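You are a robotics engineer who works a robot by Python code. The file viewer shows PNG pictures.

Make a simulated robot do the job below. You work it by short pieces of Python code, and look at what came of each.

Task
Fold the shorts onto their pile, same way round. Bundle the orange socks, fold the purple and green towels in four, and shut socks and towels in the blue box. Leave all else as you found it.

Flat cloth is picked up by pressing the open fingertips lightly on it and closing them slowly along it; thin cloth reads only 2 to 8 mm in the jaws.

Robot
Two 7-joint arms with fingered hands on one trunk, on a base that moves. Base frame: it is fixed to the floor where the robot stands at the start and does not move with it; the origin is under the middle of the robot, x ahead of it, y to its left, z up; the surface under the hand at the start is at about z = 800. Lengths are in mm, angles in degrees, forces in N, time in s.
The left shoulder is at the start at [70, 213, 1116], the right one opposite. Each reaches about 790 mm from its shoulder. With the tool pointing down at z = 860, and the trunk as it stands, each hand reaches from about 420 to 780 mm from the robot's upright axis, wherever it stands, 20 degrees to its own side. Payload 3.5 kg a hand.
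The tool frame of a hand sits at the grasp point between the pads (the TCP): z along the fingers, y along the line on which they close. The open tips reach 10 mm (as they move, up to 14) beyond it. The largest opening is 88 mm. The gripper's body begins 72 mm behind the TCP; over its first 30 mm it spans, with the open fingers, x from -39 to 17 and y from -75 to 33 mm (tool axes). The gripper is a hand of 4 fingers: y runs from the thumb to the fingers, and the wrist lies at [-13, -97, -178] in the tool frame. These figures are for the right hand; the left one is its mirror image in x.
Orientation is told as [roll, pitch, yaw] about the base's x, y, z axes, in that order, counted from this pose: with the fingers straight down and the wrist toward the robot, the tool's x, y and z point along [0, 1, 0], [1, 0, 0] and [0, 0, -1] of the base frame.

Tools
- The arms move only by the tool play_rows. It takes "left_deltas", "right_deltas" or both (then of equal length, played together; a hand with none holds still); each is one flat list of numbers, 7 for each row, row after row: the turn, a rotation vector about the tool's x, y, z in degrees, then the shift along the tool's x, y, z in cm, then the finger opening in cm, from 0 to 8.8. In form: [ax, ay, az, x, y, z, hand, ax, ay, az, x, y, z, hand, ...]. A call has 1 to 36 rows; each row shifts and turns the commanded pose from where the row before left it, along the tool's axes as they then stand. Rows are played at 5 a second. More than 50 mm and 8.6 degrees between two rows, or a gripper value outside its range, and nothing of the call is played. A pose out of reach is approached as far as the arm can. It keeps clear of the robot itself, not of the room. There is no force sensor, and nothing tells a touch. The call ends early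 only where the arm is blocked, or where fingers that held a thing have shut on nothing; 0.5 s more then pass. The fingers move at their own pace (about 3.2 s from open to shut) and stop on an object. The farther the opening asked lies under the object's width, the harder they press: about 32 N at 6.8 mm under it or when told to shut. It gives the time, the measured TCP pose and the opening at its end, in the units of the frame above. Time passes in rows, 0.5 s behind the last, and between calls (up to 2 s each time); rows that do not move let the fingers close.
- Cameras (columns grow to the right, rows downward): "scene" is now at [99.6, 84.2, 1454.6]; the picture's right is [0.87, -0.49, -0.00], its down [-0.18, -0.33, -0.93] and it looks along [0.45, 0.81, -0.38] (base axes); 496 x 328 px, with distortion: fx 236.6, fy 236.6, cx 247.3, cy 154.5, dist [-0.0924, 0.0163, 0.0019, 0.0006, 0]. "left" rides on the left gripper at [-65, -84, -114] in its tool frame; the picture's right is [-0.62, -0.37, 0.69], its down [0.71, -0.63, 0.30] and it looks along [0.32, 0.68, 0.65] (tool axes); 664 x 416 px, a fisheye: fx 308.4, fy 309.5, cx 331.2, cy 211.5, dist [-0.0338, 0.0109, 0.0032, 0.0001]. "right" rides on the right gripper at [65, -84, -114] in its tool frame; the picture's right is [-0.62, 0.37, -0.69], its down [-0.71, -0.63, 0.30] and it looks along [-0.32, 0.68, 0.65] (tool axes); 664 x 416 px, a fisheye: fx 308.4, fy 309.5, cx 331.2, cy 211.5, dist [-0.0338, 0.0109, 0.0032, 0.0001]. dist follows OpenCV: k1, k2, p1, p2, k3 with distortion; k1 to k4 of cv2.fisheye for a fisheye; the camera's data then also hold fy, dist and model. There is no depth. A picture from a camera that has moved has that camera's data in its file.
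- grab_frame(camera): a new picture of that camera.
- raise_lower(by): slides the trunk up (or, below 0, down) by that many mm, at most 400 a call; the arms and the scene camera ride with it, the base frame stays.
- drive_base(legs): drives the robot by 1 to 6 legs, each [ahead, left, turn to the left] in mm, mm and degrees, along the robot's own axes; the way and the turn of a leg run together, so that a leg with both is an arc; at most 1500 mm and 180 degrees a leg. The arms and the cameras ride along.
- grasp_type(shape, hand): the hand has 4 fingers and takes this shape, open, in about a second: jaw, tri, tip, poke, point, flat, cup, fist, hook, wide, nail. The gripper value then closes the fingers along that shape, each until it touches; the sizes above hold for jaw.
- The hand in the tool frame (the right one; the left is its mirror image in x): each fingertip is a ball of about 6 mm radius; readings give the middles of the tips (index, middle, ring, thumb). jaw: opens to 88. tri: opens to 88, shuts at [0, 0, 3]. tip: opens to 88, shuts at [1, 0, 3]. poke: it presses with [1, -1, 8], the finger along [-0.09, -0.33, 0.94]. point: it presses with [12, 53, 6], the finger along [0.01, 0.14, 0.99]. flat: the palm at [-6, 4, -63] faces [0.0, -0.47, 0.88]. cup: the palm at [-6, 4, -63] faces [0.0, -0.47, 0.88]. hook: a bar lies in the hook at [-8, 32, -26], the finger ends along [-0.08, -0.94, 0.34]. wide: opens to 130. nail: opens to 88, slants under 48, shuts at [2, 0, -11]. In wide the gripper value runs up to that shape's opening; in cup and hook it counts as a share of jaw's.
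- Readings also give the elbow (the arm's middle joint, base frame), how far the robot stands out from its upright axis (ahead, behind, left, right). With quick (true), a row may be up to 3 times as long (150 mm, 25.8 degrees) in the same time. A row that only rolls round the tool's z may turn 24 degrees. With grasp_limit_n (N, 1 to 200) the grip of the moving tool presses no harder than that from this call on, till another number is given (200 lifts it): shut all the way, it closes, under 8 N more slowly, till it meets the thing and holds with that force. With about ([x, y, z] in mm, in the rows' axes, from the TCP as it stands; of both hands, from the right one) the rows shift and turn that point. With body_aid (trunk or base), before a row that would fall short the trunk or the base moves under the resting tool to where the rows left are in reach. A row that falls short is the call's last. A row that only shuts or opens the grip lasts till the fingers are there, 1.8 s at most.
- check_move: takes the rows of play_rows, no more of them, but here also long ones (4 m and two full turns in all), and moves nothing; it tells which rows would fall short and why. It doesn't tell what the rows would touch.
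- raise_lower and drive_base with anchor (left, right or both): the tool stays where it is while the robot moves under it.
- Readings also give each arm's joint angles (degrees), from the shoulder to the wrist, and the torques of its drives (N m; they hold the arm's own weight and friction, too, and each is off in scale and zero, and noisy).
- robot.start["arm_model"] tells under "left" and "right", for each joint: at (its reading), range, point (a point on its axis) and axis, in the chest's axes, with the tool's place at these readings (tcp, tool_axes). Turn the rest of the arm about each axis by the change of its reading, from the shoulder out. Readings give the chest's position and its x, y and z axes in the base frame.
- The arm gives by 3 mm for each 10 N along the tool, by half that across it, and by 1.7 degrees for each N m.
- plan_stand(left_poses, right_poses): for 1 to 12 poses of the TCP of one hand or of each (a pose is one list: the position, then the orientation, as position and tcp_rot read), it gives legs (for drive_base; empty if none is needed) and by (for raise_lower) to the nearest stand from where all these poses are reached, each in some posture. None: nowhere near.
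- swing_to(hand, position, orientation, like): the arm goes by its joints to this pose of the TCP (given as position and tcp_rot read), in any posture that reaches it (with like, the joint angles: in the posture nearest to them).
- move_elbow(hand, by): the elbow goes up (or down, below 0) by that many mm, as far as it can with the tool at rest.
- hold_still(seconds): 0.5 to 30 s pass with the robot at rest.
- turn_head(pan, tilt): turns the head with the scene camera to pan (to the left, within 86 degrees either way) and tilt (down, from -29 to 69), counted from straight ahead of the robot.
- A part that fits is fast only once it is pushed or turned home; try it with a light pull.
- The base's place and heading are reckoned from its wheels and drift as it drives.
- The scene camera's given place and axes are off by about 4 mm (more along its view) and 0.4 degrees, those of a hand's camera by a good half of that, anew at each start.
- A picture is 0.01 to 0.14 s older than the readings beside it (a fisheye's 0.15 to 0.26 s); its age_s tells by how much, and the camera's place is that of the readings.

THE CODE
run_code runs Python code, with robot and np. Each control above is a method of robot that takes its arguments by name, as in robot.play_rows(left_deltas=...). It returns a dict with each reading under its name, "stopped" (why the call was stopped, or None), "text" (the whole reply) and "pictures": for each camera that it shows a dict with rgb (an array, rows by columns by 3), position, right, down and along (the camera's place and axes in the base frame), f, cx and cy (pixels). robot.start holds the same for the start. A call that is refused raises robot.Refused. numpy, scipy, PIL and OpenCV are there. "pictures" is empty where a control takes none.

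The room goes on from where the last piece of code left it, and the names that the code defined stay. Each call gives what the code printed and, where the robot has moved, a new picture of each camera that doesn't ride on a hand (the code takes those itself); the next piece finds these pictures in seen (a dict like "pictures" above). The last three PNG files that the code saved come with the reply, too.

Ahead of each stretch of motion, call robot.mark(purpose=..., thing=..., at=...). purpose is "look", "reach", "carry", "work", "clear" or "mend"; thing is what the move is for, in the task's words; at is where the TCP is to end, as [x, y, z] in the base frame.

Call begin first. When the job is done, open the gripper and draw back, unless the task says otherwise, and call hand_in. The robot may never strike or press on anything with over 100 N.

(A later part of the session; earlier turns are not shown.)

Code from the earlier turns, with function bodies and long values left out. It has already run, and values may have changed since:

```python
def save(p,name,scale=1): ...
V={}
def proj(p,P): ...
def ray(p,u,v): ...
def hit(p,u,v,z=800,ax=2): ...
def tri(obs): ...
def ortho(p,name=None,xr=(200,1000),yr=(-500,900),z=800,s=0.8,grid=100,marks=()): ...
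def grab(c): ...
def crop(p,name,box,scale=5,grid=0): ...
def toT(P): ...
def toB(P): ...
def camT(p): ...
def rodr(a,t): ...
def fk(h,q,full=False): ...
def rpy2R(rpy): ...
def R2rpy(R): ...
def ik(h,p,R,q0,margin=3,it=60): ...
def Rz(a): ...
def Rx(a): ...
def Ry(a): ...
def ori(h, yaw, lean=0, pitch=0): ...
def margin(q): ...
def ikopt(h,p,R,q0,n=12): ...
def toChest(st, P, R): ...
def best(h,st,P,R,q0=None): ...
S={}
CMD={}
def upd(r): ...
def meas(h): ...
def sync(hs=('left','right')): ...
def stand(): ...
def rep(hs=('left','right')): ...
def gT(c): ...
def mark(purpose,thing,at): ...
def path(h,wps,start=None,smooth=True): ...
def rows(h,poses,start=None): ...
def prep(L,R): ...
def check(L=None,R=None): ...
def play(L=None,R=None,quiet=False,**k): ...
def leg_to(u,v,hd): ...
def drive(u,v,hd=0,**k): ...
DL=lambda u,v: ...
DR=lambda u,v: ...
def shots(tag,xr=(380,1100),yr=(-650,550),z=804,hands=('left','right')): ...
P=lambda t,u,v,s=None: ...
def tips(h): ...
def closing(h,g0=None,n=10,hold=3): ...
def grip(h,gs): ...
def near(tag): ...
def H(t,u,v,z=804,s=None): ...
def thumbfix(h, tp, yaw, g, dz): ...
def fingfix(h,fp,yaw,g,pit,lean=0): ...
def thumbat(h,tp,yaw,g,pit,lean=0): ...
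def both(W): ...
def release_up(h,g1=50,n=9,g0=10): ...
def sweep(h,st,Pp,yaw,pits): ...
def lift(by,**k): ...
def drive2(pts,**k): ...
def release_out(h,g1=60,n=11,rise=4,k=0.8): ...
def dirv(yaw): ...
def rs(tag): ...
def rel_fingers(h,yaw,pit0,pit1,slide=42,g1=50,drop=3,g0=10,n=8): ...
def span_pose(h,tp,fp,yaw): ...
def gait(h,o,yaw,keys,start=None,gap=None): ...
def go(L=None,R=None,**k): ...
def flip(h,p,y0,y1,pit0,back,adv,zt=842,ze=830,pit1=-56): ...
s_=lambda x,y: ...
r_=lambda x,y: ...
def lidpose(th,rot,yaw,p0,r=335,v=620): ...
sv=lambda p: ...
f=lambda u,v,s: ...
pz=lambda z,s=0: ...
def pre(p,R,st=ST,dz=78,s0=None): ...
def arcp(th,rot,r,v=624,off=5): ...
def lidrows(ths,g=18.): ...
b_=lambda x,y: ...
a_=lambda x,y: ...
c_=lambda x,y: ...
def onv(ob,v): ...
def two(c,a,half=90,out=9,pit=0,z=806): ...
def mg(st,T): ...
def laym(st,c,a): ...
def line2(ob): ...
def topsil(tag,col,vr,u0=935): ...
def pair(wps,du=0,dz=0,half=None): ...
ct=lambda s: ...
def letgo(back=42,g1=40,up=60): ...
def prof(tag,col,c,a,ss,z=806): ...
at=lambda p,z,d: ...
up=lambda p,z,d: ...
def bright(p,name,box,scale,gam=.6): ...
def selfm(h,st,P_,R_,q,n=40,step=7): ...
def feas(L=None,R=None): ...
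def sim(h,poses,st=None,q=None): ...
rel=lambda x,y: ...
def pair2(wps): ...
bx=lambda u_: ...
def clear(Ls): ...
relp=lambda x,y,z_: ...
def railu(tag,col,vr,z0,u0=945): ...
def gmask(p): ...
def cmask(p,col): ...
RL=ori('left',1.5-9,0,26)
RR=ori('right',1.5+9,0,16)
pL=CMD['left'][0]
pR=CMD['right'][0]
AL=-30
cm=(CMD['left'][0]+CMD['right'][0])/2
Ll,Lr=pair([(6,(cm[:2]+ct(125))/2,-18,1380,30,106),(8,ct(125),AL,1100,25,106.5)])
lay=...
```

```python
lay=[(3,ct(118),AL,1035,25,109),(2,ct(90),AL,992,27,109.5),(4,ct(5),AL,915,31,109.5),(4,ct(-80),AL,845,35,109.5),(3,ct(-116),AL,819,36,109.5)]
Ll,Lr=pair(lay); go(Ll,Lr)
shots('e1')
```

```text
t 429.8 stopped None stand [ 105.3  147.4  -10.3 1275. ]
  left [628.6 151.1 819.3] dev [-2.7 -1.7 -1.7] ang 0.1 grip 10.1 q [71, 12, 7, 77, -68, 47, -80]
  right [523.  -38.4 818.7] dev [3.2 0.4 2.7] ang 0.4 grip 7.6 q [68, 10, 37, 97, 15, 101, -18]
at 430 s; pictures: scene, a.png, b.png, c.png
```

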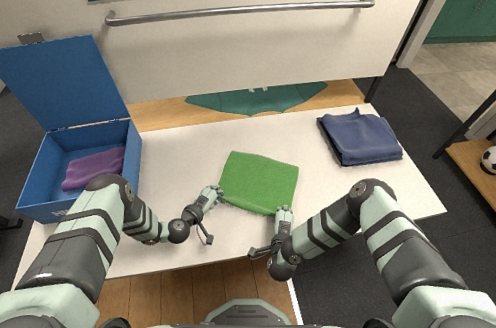

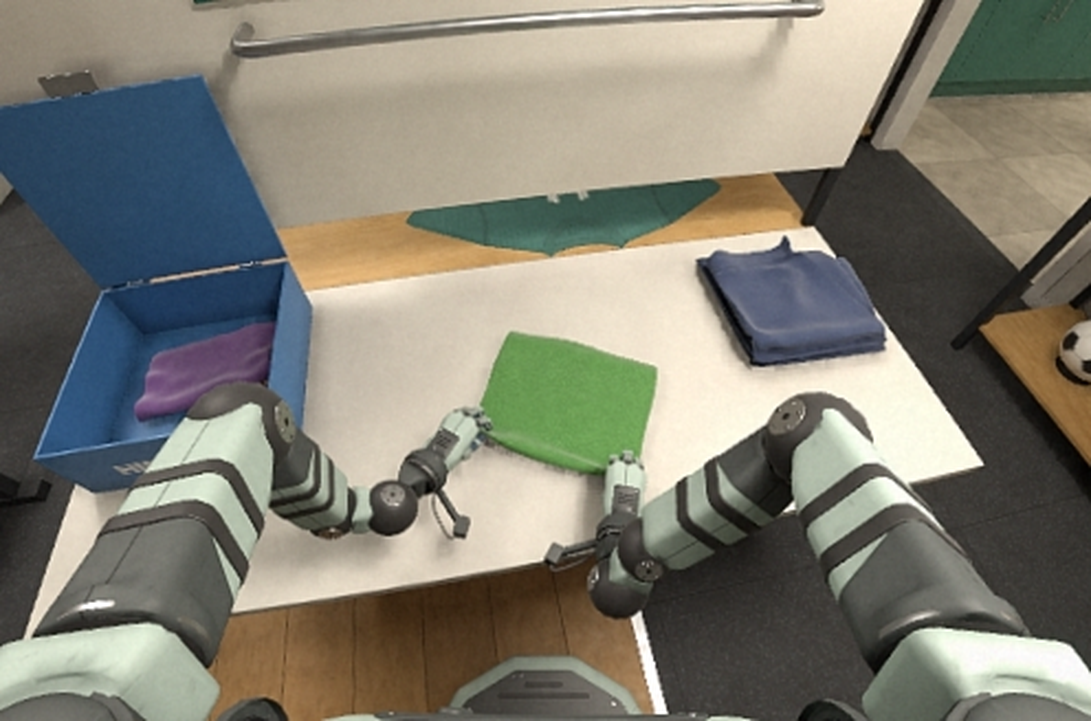

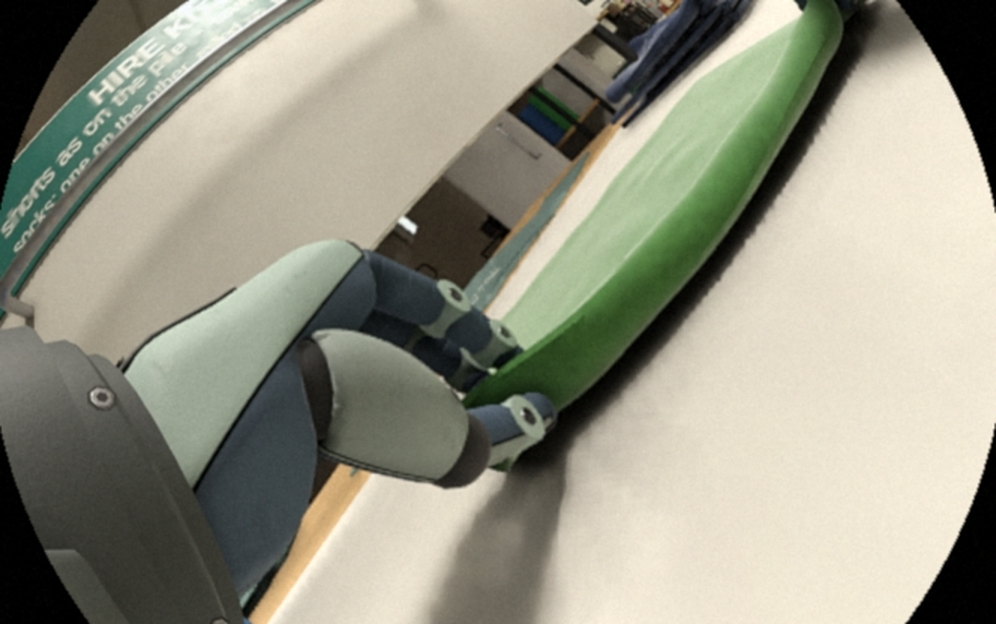

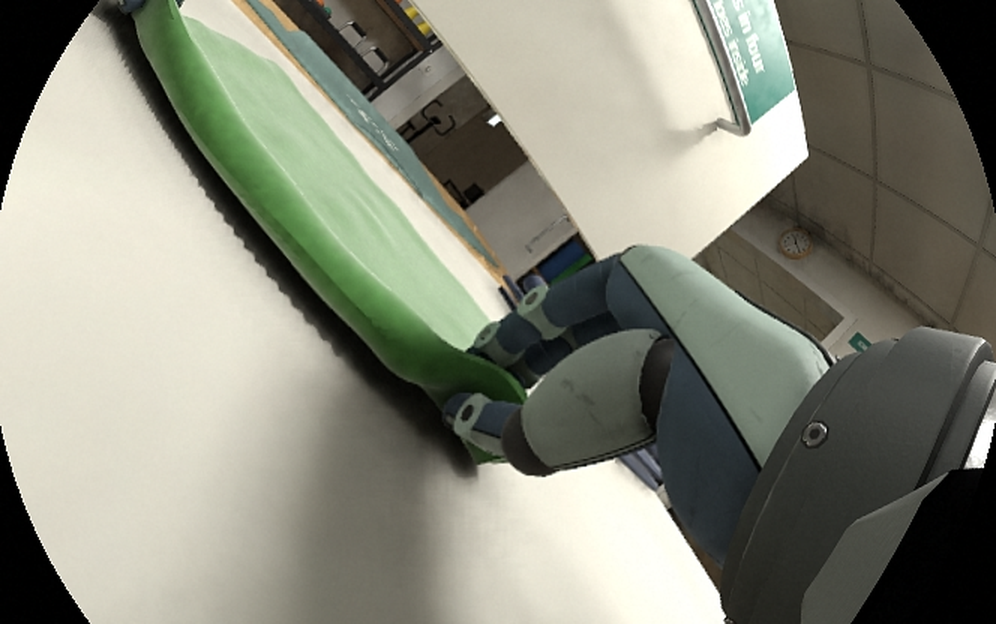

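```python
mark('clear','green towel',[*ct(-150),885])
Ll,Lr=letgo(); go(Ll,Lr)
shots('e2'); ortho(V['e2'],'a.png',xr=(450,900),yr=(-230,230),z=806,s=2,grid=50)
```

```text
t 432.7 stopped None stand [ 105.3  147.4  -10.3 1274.6]
  left [603.8 170.6 886.7] dev [-2.9 -2.1 -1.8] ang 0.3 grip 46.4 q [80, 25, 14, 100, -74, 41, -102]
  right [493.2 -26.9 886.5] dev [3.  0.5 3. ] ang 0.3 grip 46.6 q [71, 17, 44, 115, 16, 112, -26]
at 433 s; pictures: scene, b.png, c.png, a.png
```

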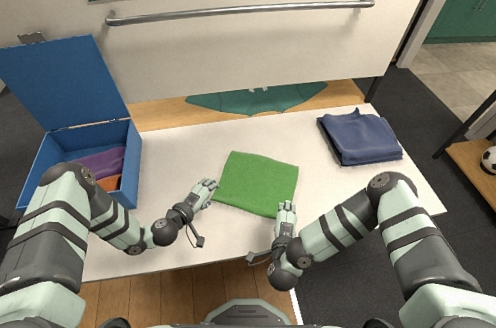

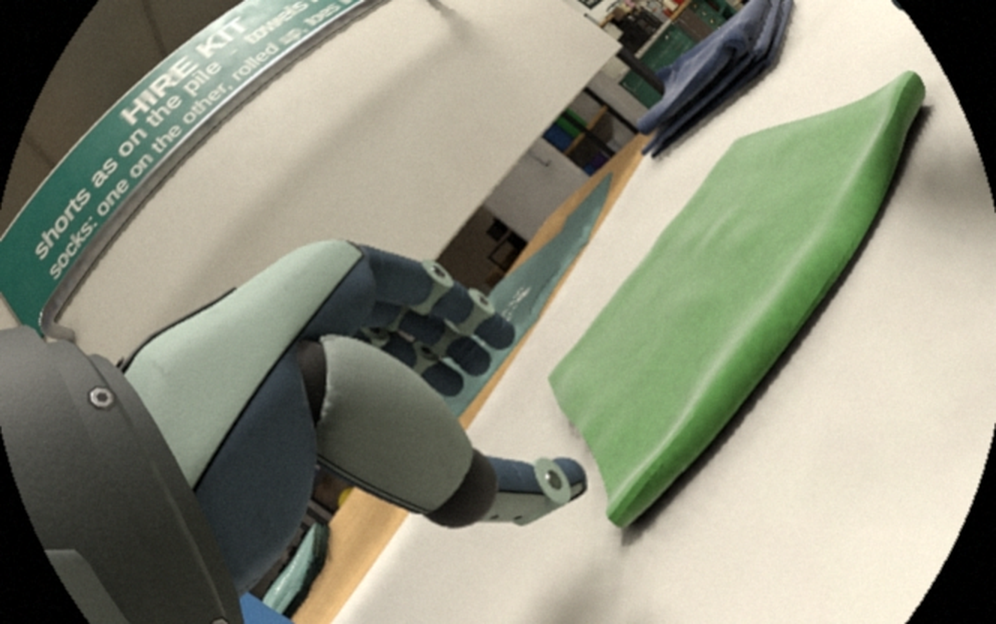

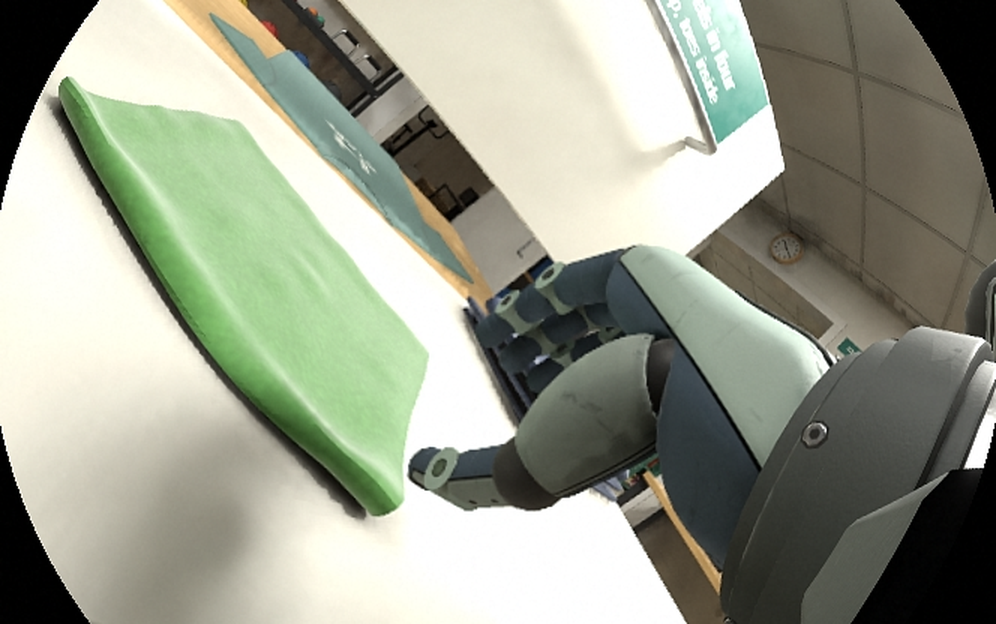

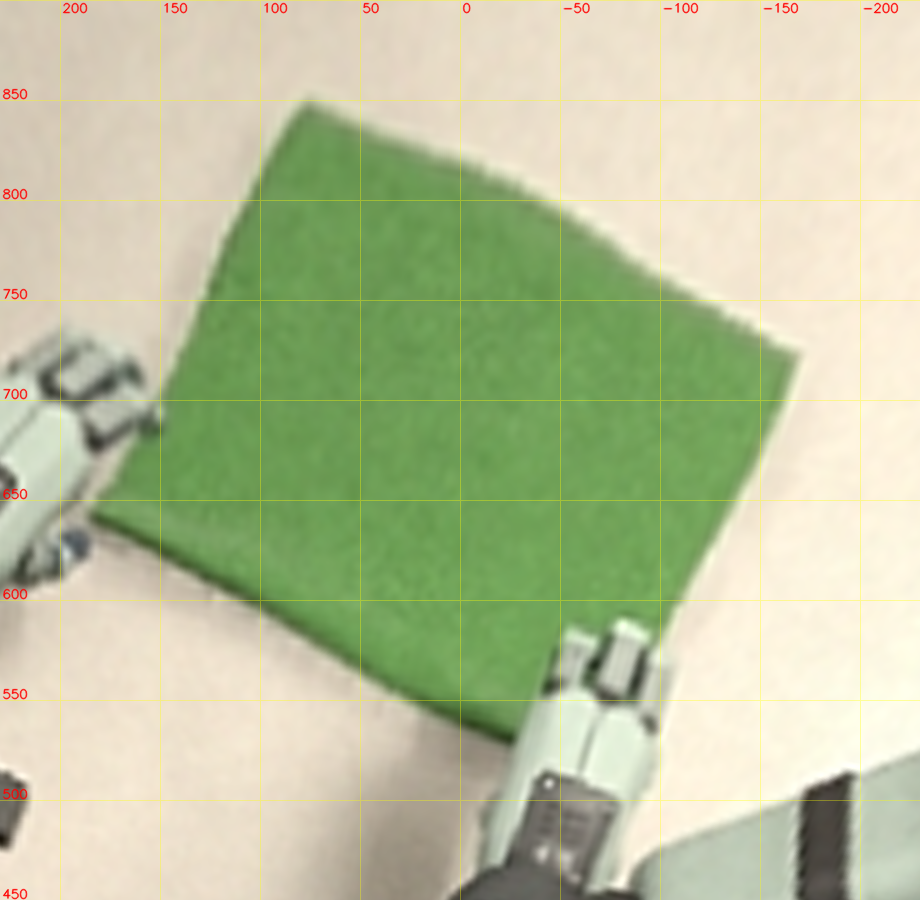

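```python
CT=np.array([679,6,0.]); BE=63; AL=-27
for STB in [(238,-275,23),(238,-310,27),(225,-320,30)]:
    seqs={}
    for h in ('left','right'):
        w=[]
        for n,c,a,z_,p_ in [(11,CT,BE,905,3),(4,CT,BE,810,2),(5,CT,BE,930,2)]:
            p_2,R_2=pre(*two(c,a,87,9,p_,z_)[h],st=STB,dz=0); w.append((n,p_2,R_2,60))
        for n,x,y,a,z_,p_ in [(5,610,55,25,1010,15),(5,625,5,0,1050,31),(3,600,0,0,1120,32)]:
            c=np.array([STB[0],STB[1],0])+Rz(STB[2])@[x,y,0]; p_2,R_2=pre(*two(c,a+STB[2],87,9,p_,z_)[h],st=STB,dz=0); w.append((n,p_2,R_2,60))
        seqs[h]=path(h,w)
    print(STB,feas(seqs['left'],seqs['right']))
    for h in seqs:
        s_3=sim(h,seqs[h]); print('  ',h,min(m for m,q in s_3),s_3[10],s_3[14],s_3[19],s_3[-1])
```

```text
(238, -275, 23) ok
   left 13 (17, [32, 35, 112, 113, -23, 98, -109]) (31, [28, 33, 111, 98, -6, 84, -89]) (13, [32, 34, 117, 116, -23, 102, -112]) (32, [67, 39, 115, 111, 37, 61, -78])
   right 10 (37, [84, 14, 65, 72, 24, 5, -80]) (30, [69, 7, 69, 51, 20, 1, -93]) (37, [89, 14, 62, 74, 25, 3, -75]) (33, [104, 36, 70, 111, 34, 53, -45])
(238, -310, 27) ok
   left 6 (6, [23, 26, 141, 109, 30, 93, -85]) (33, [34, 32, 114, 93, 22, 78, -69]) (8, [23, 26, 139, 112, 8, 97, -105]) (33, [69, 40, 112, 111, 37, 60, -75])
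   right 10 (36, [84, 13, 63, 69, 23, 5, -77]) (29, [69, 6, 67, 47, 19, 0, -89]) (37, [88, 14, 65, 71, 27, 4, -75]) (33, [105, 36, 68, 111, 33, 53, -44])
(225, -320, 30) ok
   left 4 (4, [29, 20, 143, 100, 53, 91, -69]) (41, [48, 27, 102, 84, 43, 70, -44]) (6, [26, 21, 141, 106, 17, 95, -102]) (31, [67, 39, 116, 111, 37, 61, -78])
   right 9 (38, [85, 15, 61, 67, 22, 3, -75]) (30, [71, 7, 61, 45, 16, -3, -83]) (38, [89, 15, 62, 69, 25, 2, -73]) (33, [104, 36, 70, 111, 34, 53, -45])
at 433 s; pictures: scene
```

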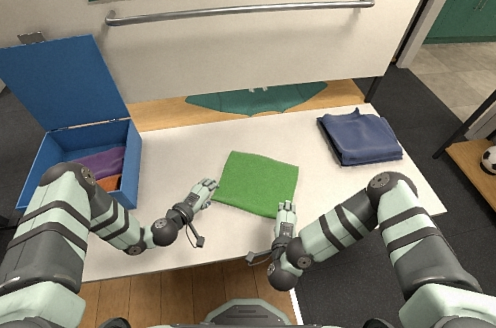

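```python
STB=(238,-275,23)
mark('reach','green towel',[CT[0],CT[1],810])
T_=two(CT,BE,87,9,3,905)
(pl,Rl),(pr,Rr2)=[pre(*T_[h],st=STB,dz=0) for h in ('left','right')]
go(path('left',[(11,pl,Rl,60)]),path('right',[(11,pr,Rr2,60)]))
drive(*STB)
shots('e3'); ortho(V['e3'],'a.png',xr=(450,900),yr=(-230,230),z=806,s=2,grid=50)
for t_ in ('e3','e3l','e3r'):
    print(t_,'across',prof(t_,'green',CT,AL,(-100,-85,-40,0,40,85,100))); print('   along',prof(t_,'green',CT,AL-90,(-30,0,30)))
```

```text
t 435.4 stopped None stand [ 105.3  147.4  -10.3 1275.1]
  left [582.5 214.  903.7] dev [-2.6 -1.8 -1.3] ang 0.3 grip 58.7 q [29, 35, 118, 115, -10, 99, -100]
  right [674.8  65.2 908. ] dev [3.5 0.6 3. ] ang 0.2 grip 58.1 q [104, -10, 11, 74, -16, 3, -36]
t 438.3 stopped None stand [ 239.2 -275.2   24.5 1275.1]
  left [591.6  54.1 903.7] dev [-2.6 -1.8 -1.3] ang 0.0 grip 58.7 q [30, 35, 117, 115, -10, 99, -99]
  right [752.2 -15.1 908.5] dev [3.5 0.6 3. ] ang 0.0 grip 58.1 q [104, -10, 11, 74, -16, 3, -36]
e3 across [(-100, -130.0, -10.0), (-85, -130.0, -12.0), (-40, -126.5, 144.5), (0, -128.5, 155.0), (40, -128.5, 156.0), (85, -125.0, 158.0), (100, -123.5, 150.0)]
   along [(-30, -15.0, 114.0), (0, -131.5, 111.5), (30, -136.5, 107.0)]
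e3l across [(-100, -116.0, 139.5), (-85, -131.0, 139.0), (-40, -133.5, 142.0), (0, -125.0, 147.0), (40, -100.0, 147.5), (85, -79.5, 121.5), (100, None, None)]
   along [(-30, -143.5, 98.0), (0, -143.0, 97.5), (30, -144.0, 93.5)]
e3r across [(-100, -79.0, 139.5), (-85, -84.5, 139.0), (-40, -107.0, 142.0), (0, -123.5, 147.0), (40, -130.0, 147.5), (85, -101.5, 143.0), (100, 1.5, 45.5)]
   along [(-30, -139.5, 100.0), (0, -138.5, 99.0), (30, -138.0, 96.0)]
at 438 s; pictures: scene, b.png, c.png, a.png
```

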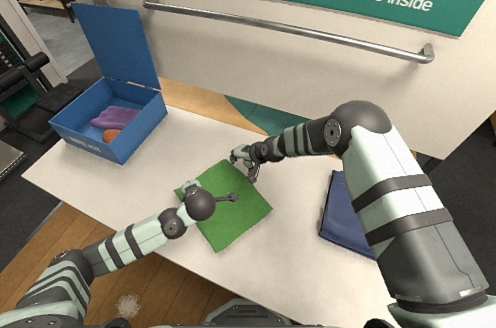

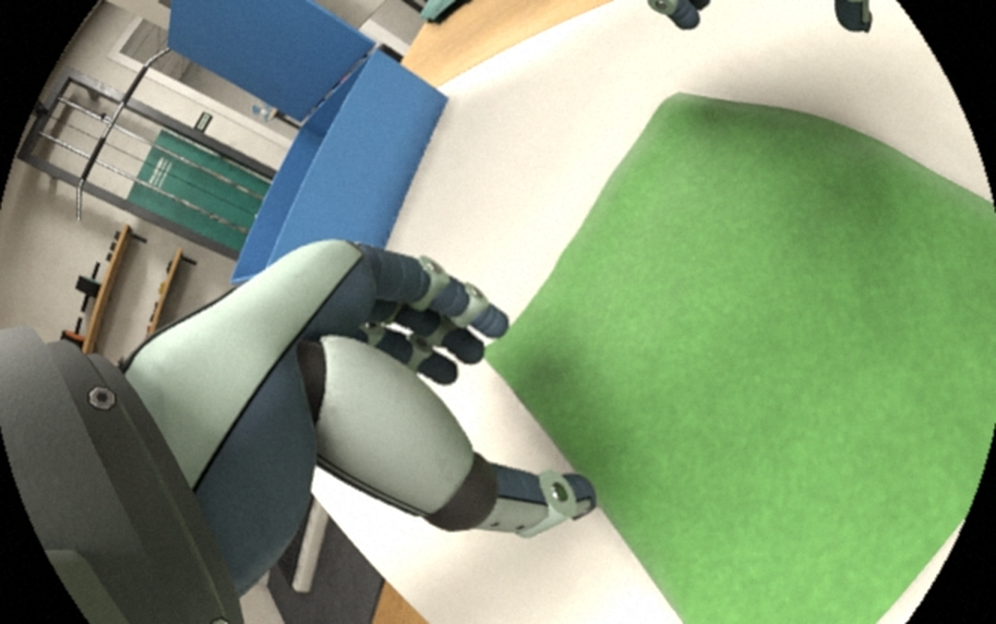

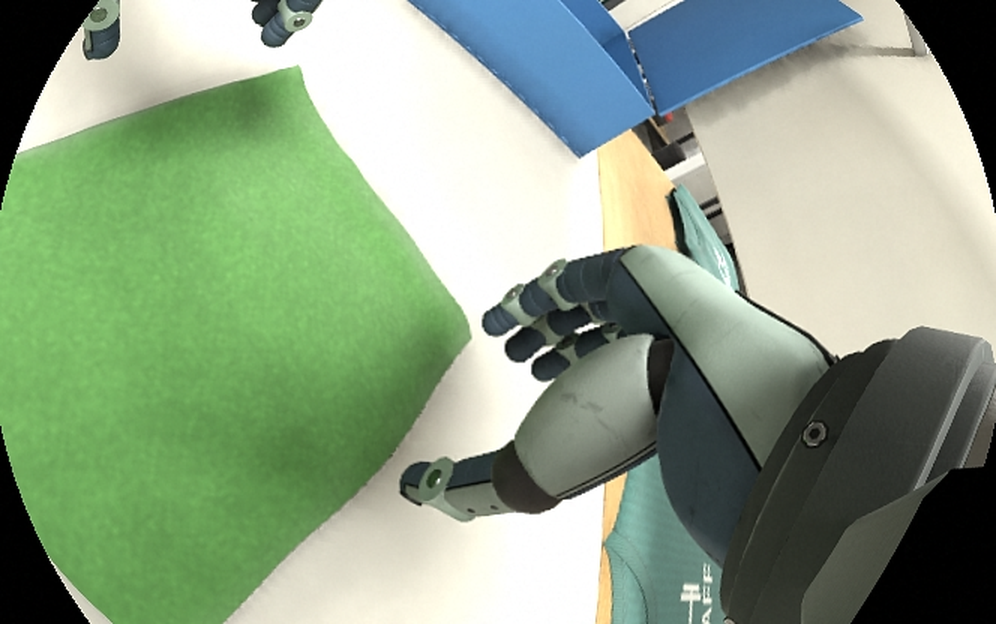

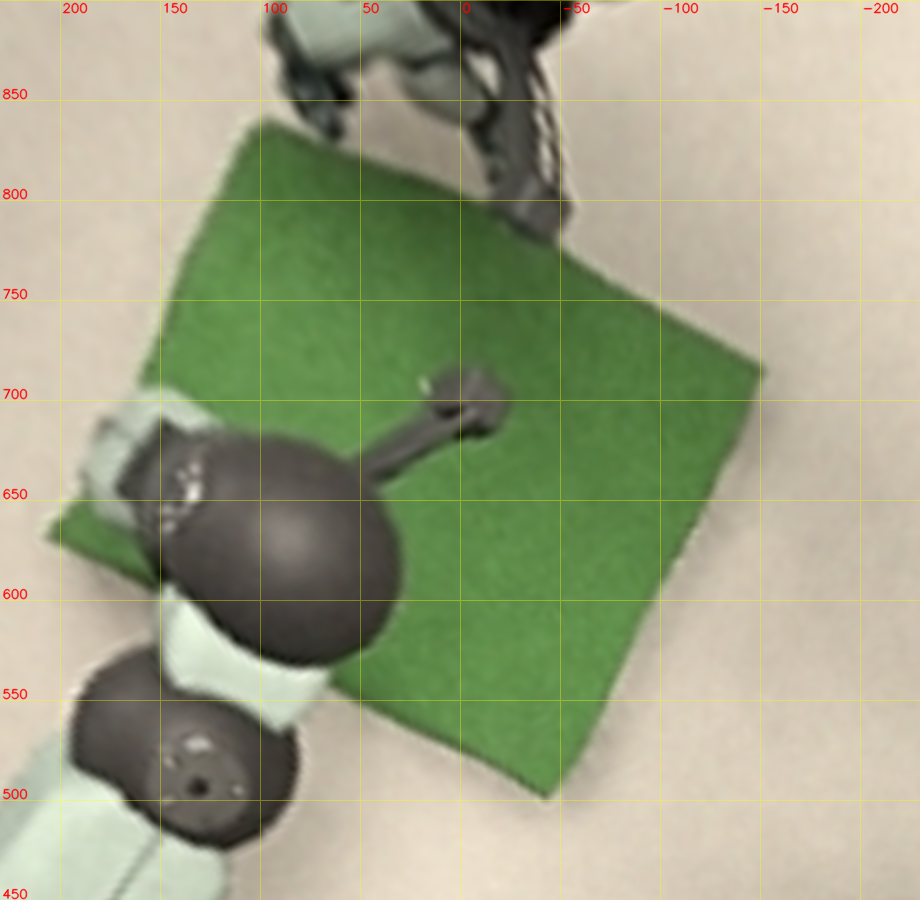

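```python
PL=CT-110*dirv(AL)+14*dirv(AL+90); PR=CT+67*dirv(AL)+19*dirv(AL+90)
RL=ori('left',BE-9,0,1.2); RR=ori('right',BE+9,0,1.2)
dl=meas('left')[0]-CMD['left'][0]; dr=meas('right')[0]-CMD['right'][0]
go(path('left',[(4,at(PL,829,dl),RL,57),(3,at(PL,808.5,dl),None,57)]),path('right',[(4,at(PR,829,dr),RR,57),(3,at(PR,808,dr),None,57)]))
near('e4'); print(dl,dr,np.round(tips('left')),np.round(tips('right')))
```

```text
t 440.2 stopped None stand [ 239.4 -275.4   24.5 1275.4]
  left [588.2  67.7 810.3] dev [-1.8 -2.5  0.5] ang 0.2 grip 56.2 q [26, 34, 114, 100, -11, 82, -97]
  right [748.7  -7.2 812.9] dev [4.9 0.8 7.9] ang 0.3 grip 56.2 q [84, -12, 9, 52, -13, 0, -35]
[-2.6 -1.8 -1.3] [3.5 0.6 3. ] [[612.  93. 808.]
 [601. 101. 808.]
 [590. 109. 810.]
 [567.  40. 808.]] [[754.  27. 810.]
 [769.  22. 811.]
 [783.  19. 815.]
 [738. -41. 810.]]
at 440 s; pictures: scene, a.png, b.png
```

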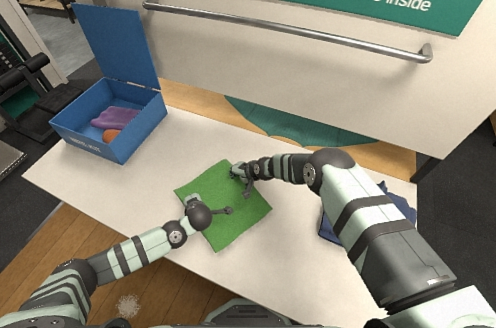

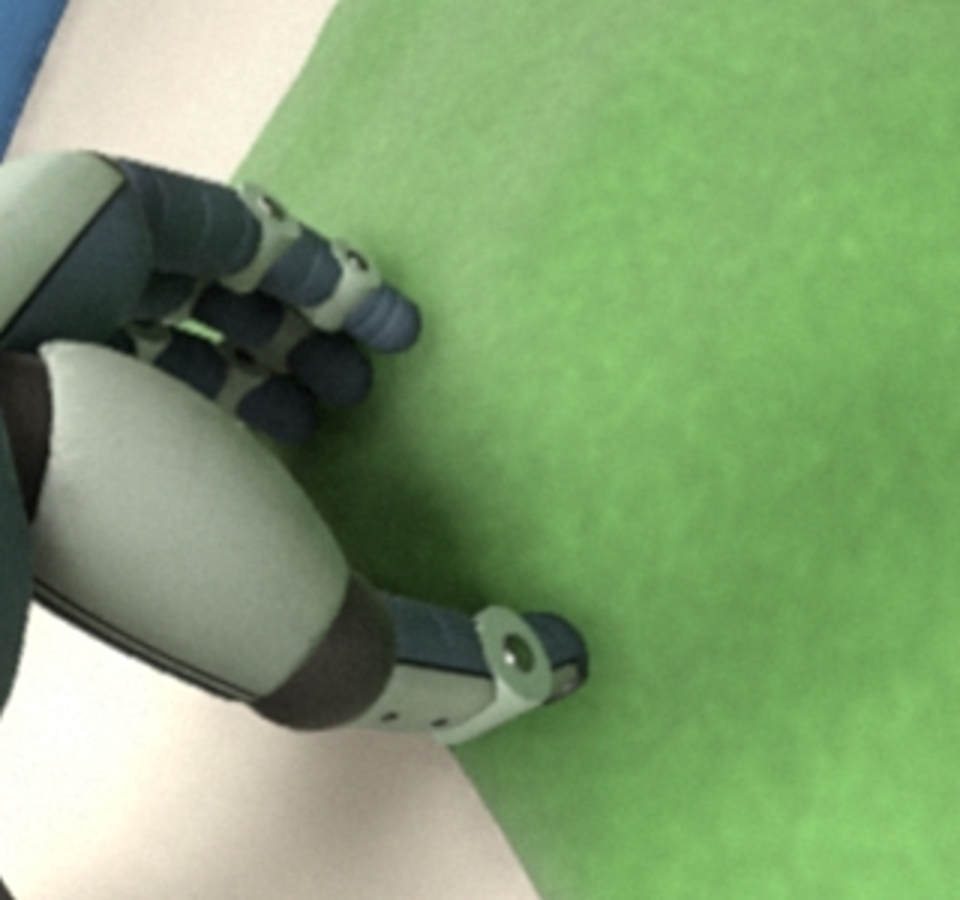

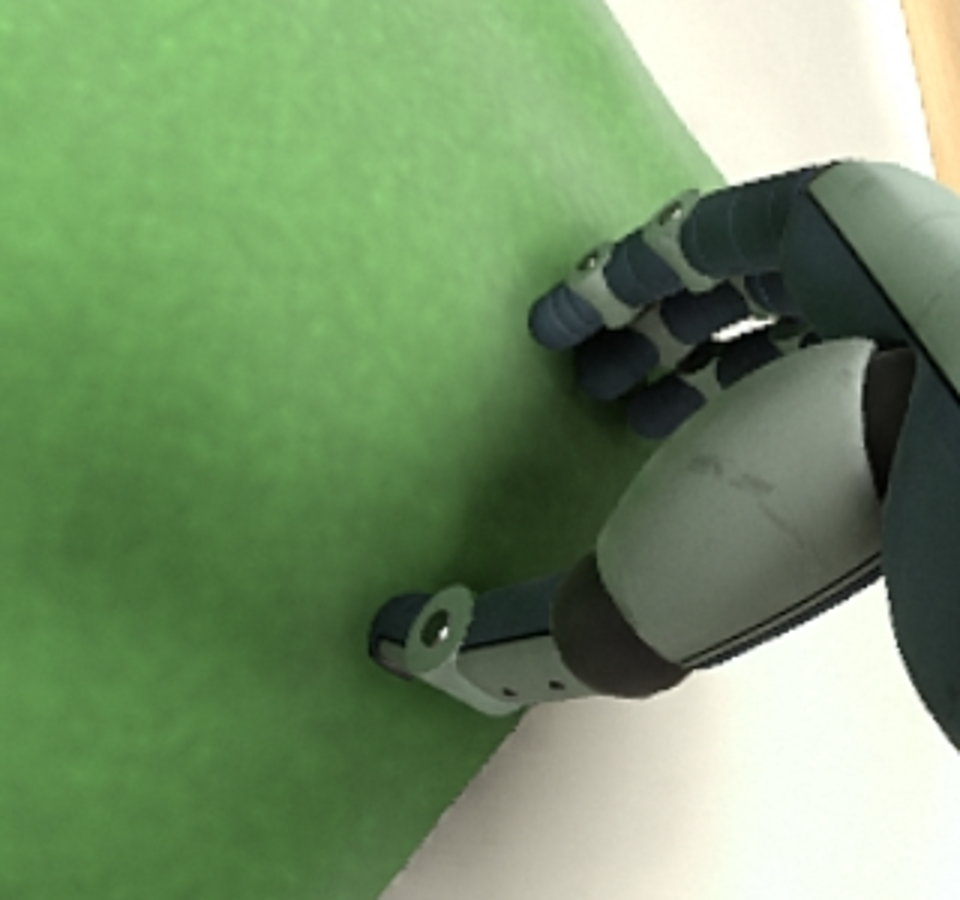

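```python
gs=[57,52,46,40,34,28,22,16,0,0,0,0]
pl=CMD['left'][0]+[0,0,-3.2]; pr=CMD['right'][0]+[0,0,0]
go([(pl,RL,float(g_)) for g_ in gs],[(pr,RR,float(g_)) for g_ in gs],grasp_limit_n=12)
shots('e5'); print(np.round(tips('left')),np.round(tips('right')))
```

```text
t 444.6 stopped None stand [ 239.4 -275.3   24.5 1275.2]
  left [589.6  66.9 808.8] dev [-0.4 -3.3  2.2] ang 0.4 grip 13.7 q [26, 34, 113, 100, -11, 81, -97]
  right [748.2  -6.3 812.6] dev [4.4 1.8 7.6] ang 0.7 grip 16.9 q [84, -12, 9, 52, -13, 0, -36]
[[601.  73. 806.]
 [590.  83. 806.]
 [577.  90. 808.]
 [585.  59. 808.]] [[747.   7. 810.]
 [761.   5. 810.]
 [774.  -4. 812.]
 [744. -13. 811.]]
at 445 s; pictures: scene, a.png, b.png, c.png
```

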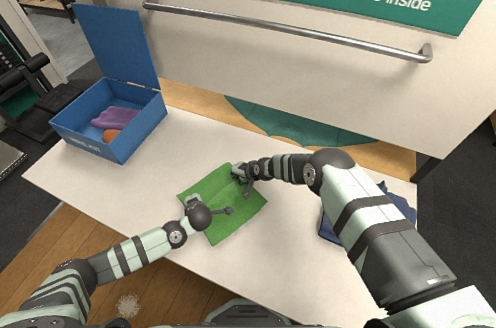

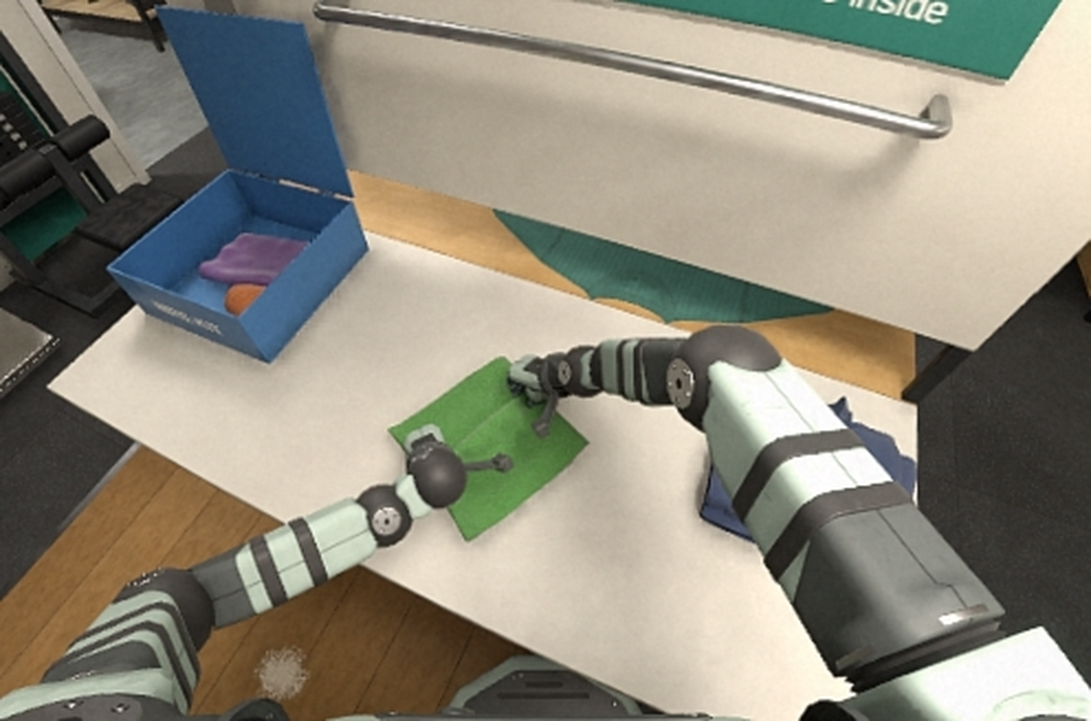

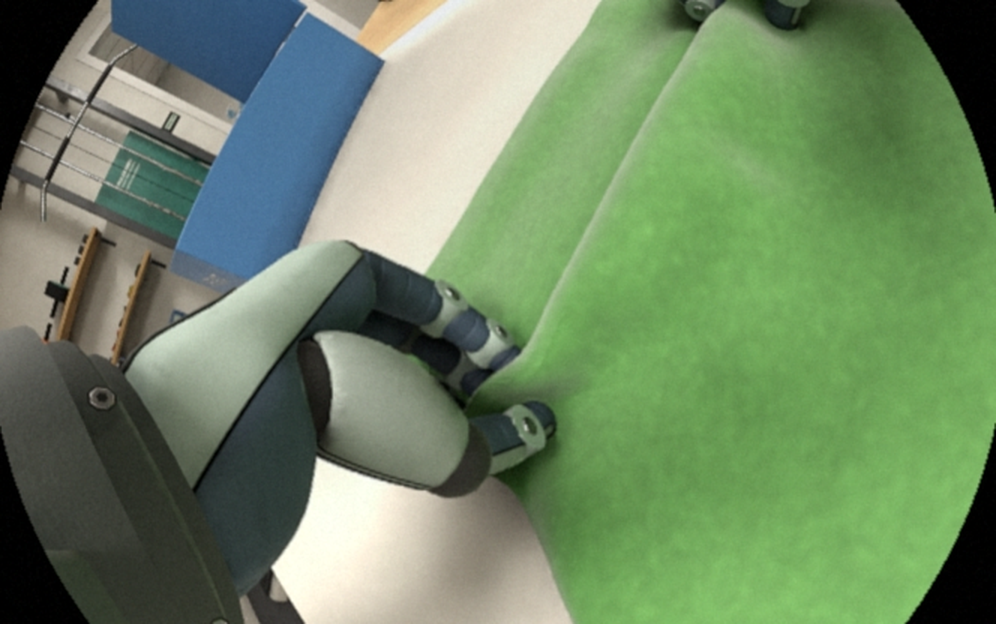

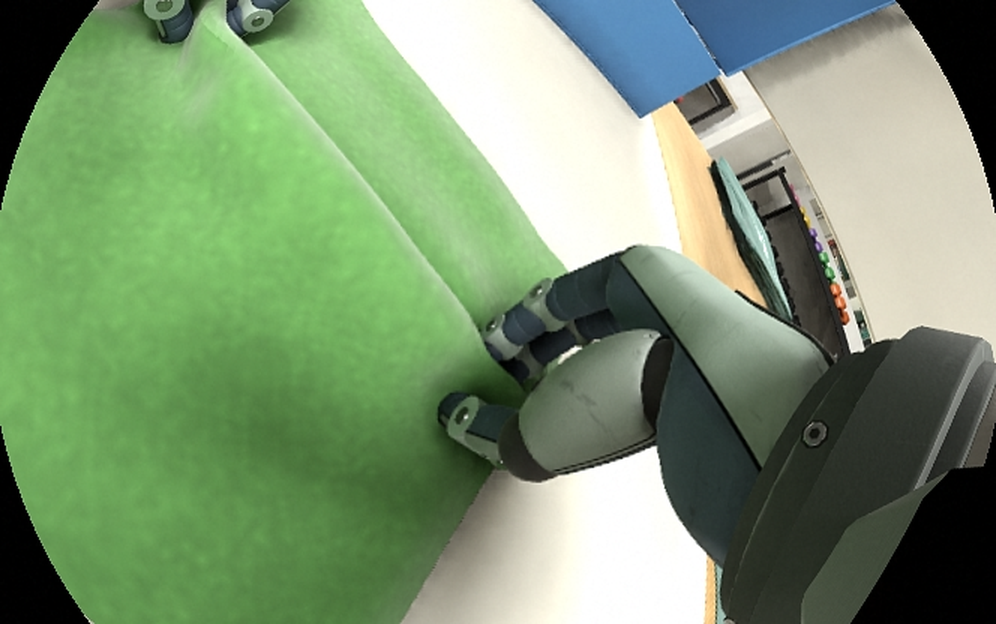

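```python
for t_ in ('e5','e5l','e5r'):
    print(t_,'across',prof(t_,'green',CT,AL,(-130,-100,-40,0,40,70,85)))
print('purple',prof('c6','purple',[676,188],23,(-100,-85,0,85,100)))
ortho(V['e5'],'a.png',xr=(450,900),yr=(-230,230),z=806,s=2,grid=50)
crop(V['e5l'],'b.png',(260,170,420,330),6); crop(V['e5r'],'c.png',(244,170,404,330),6)
print(S['left_fingertips'],S['right_fingertips'])
```

```text
e5 across [(-130, -98.5, 127.5), (-100, -105.5, 127.0), (-40, -106.5, 130.0), (0, -106.0, 134.5), (40, -102.5, 138.5), (70, -98.5, 136.5), (85, -96.5, 137.0)]
e5l across [(-130, -60.0, 61.0), (-100, -84.5, 115.0), (-40, -106.0, 116.5), (0, -86.0, 118.0), (40, -65.0, 119.5), (70, -42.5, 129.0), (85, -27.0, -12.5)]
e5r across [(-130, None, None), (-100, -42.0, 115.0), (-40, -78.0, 115.0), (0, -98.5, 119.0), (40, -97.5, 121.5), (70, -68.5, 48.0), (85, -57.0, 60.5)]
purple [(-100, -119.5, 114.0), (-85, -116.5, 118.0), (0, -117.0, 121.5), (85, -114.5, 115.0), (100, -112.5, 111.5)]
[[-5.3, 11.2, 3.3], [9.4, 12.7, 2.7], [23.8, 10.9, 1.2], [-0.4, -9.0, 1.0]] [[5.1, 12.6, 3.3], [-8.8, 14.3, 2.7], [-23.4, 10.4, 0.9], [1.4, -8.0, 1.2]]
at 445 s; pictures: a.png, b.png, c.png
```

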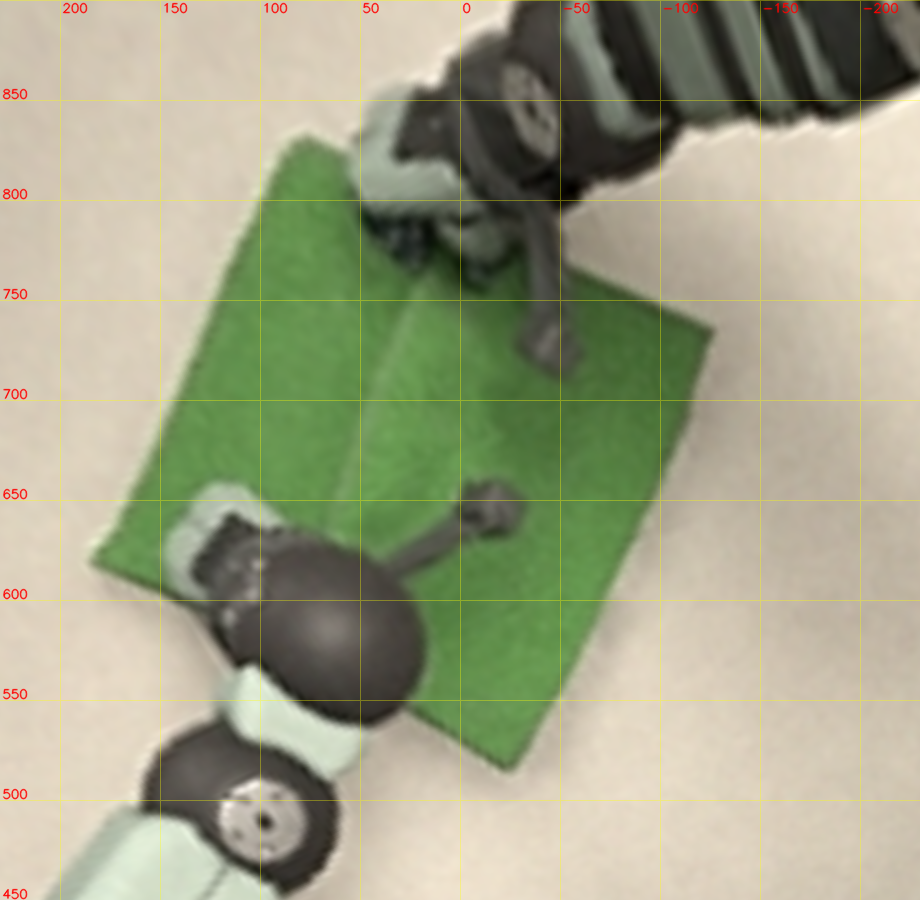

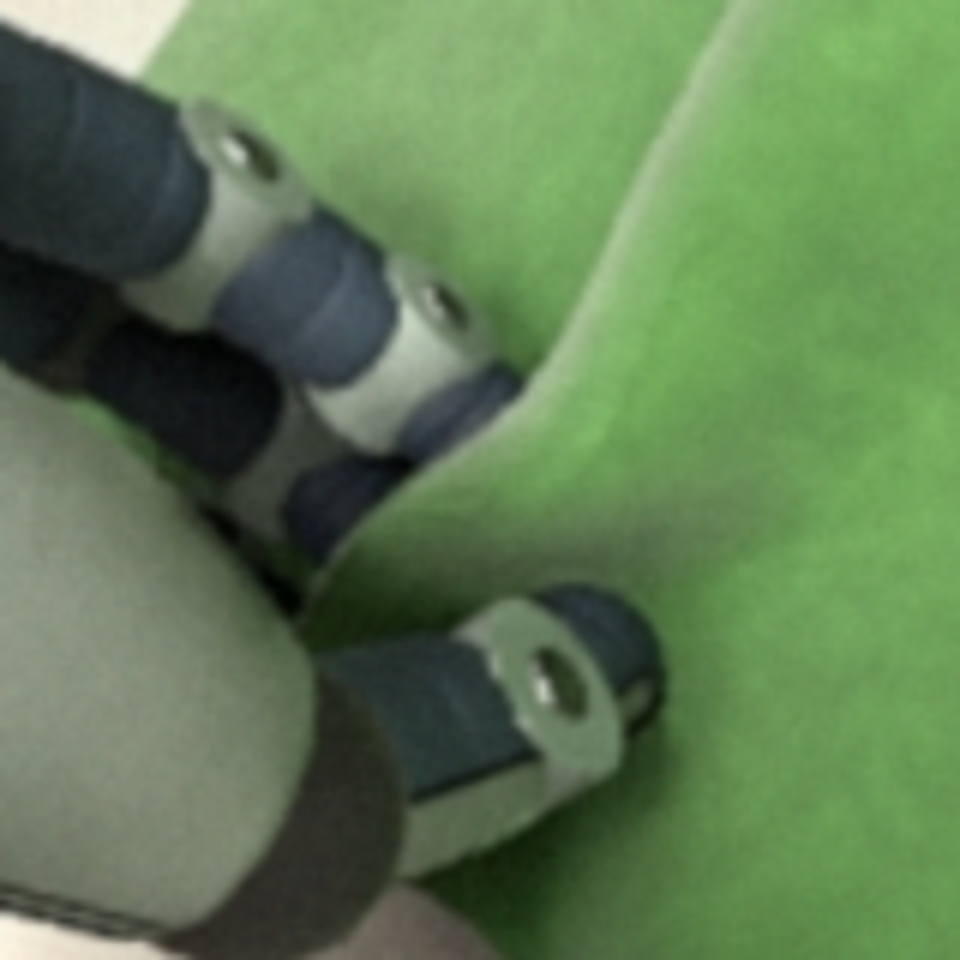

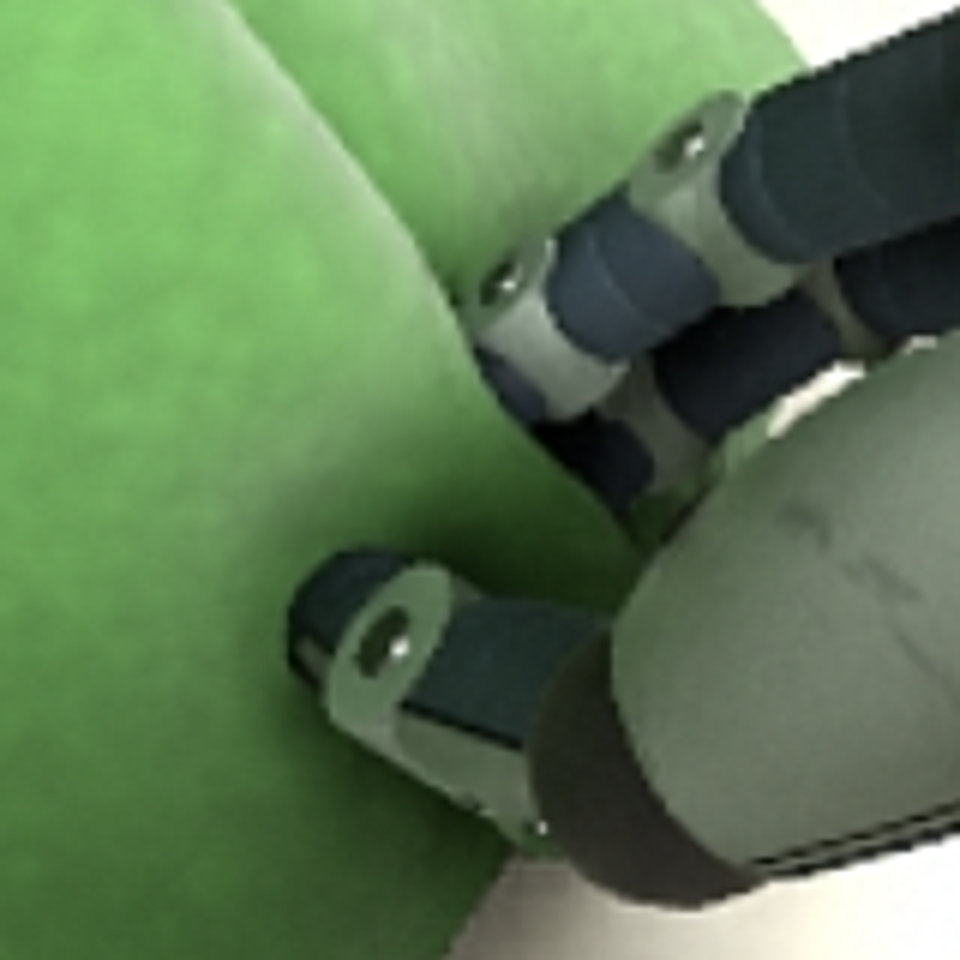

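```python
mark('work','green towel',[720,0,1010])
pl=CMD['left'][0]; pr=CMD['right'][0]; s0=stand(); hd0=s0[2]
CM=(pl+dl+pr+dr)/2; hf=np.linalg.norm((pl+dl-pr-dr)[:2])/2; be=np.degrees(np.arctan2(*(pl+dl-pr-dr)[[1,0]]))-90; print(CM,hf,be,Rz(-hd0)@[CM[0]-s0[0],CM[1]-s0[1],0])
OFF={'left':-dl,'right':-dr}
w1=[(3,CM[:2],be,838,2,hf),(4,CM[:2],be,915,2,hf+1),(4,rel(590,85),be-10,995,10,hf+1.5)]
w2=[(3,rel(630,45),hd0+18,1020,20,hf+2),(4,rel(630,5),hd0,1060,31,hf+2),(3,rel(600,0),hd0,1115,32,hf+2)]
Ll,Lr=pair(w1+w2); print(feas(Ll,Lr)); print(sim('left',Ll)[-1])
go(*pair(w1))
shots('e6')
```

```text
[667.3  30.5 806.6] 88.53530369293367 64.61809453273747 [516.2 100.8   0. ]
ok
(33, [67, 40, 114, 111, 34, 60, -80])
t 447.3 stopped None stand [ 239.4 -275.4   24.5 1275.3]
  left [668.5  97.9 995.2] dev [-1.7 -2.7 -1.1] ang 0.1 grip 12.1 q [33, 28, 135, 111, -7, 94, -123]
  right [815.1  -6.4 995.5] dev [ 4.2 -0.4  3.5] ang 0.2 grip 11.5 q [112, -6, 13, 74, -13, 3, -28]
at 450 s; pictures: scene, a.png, b.png, c.png
```

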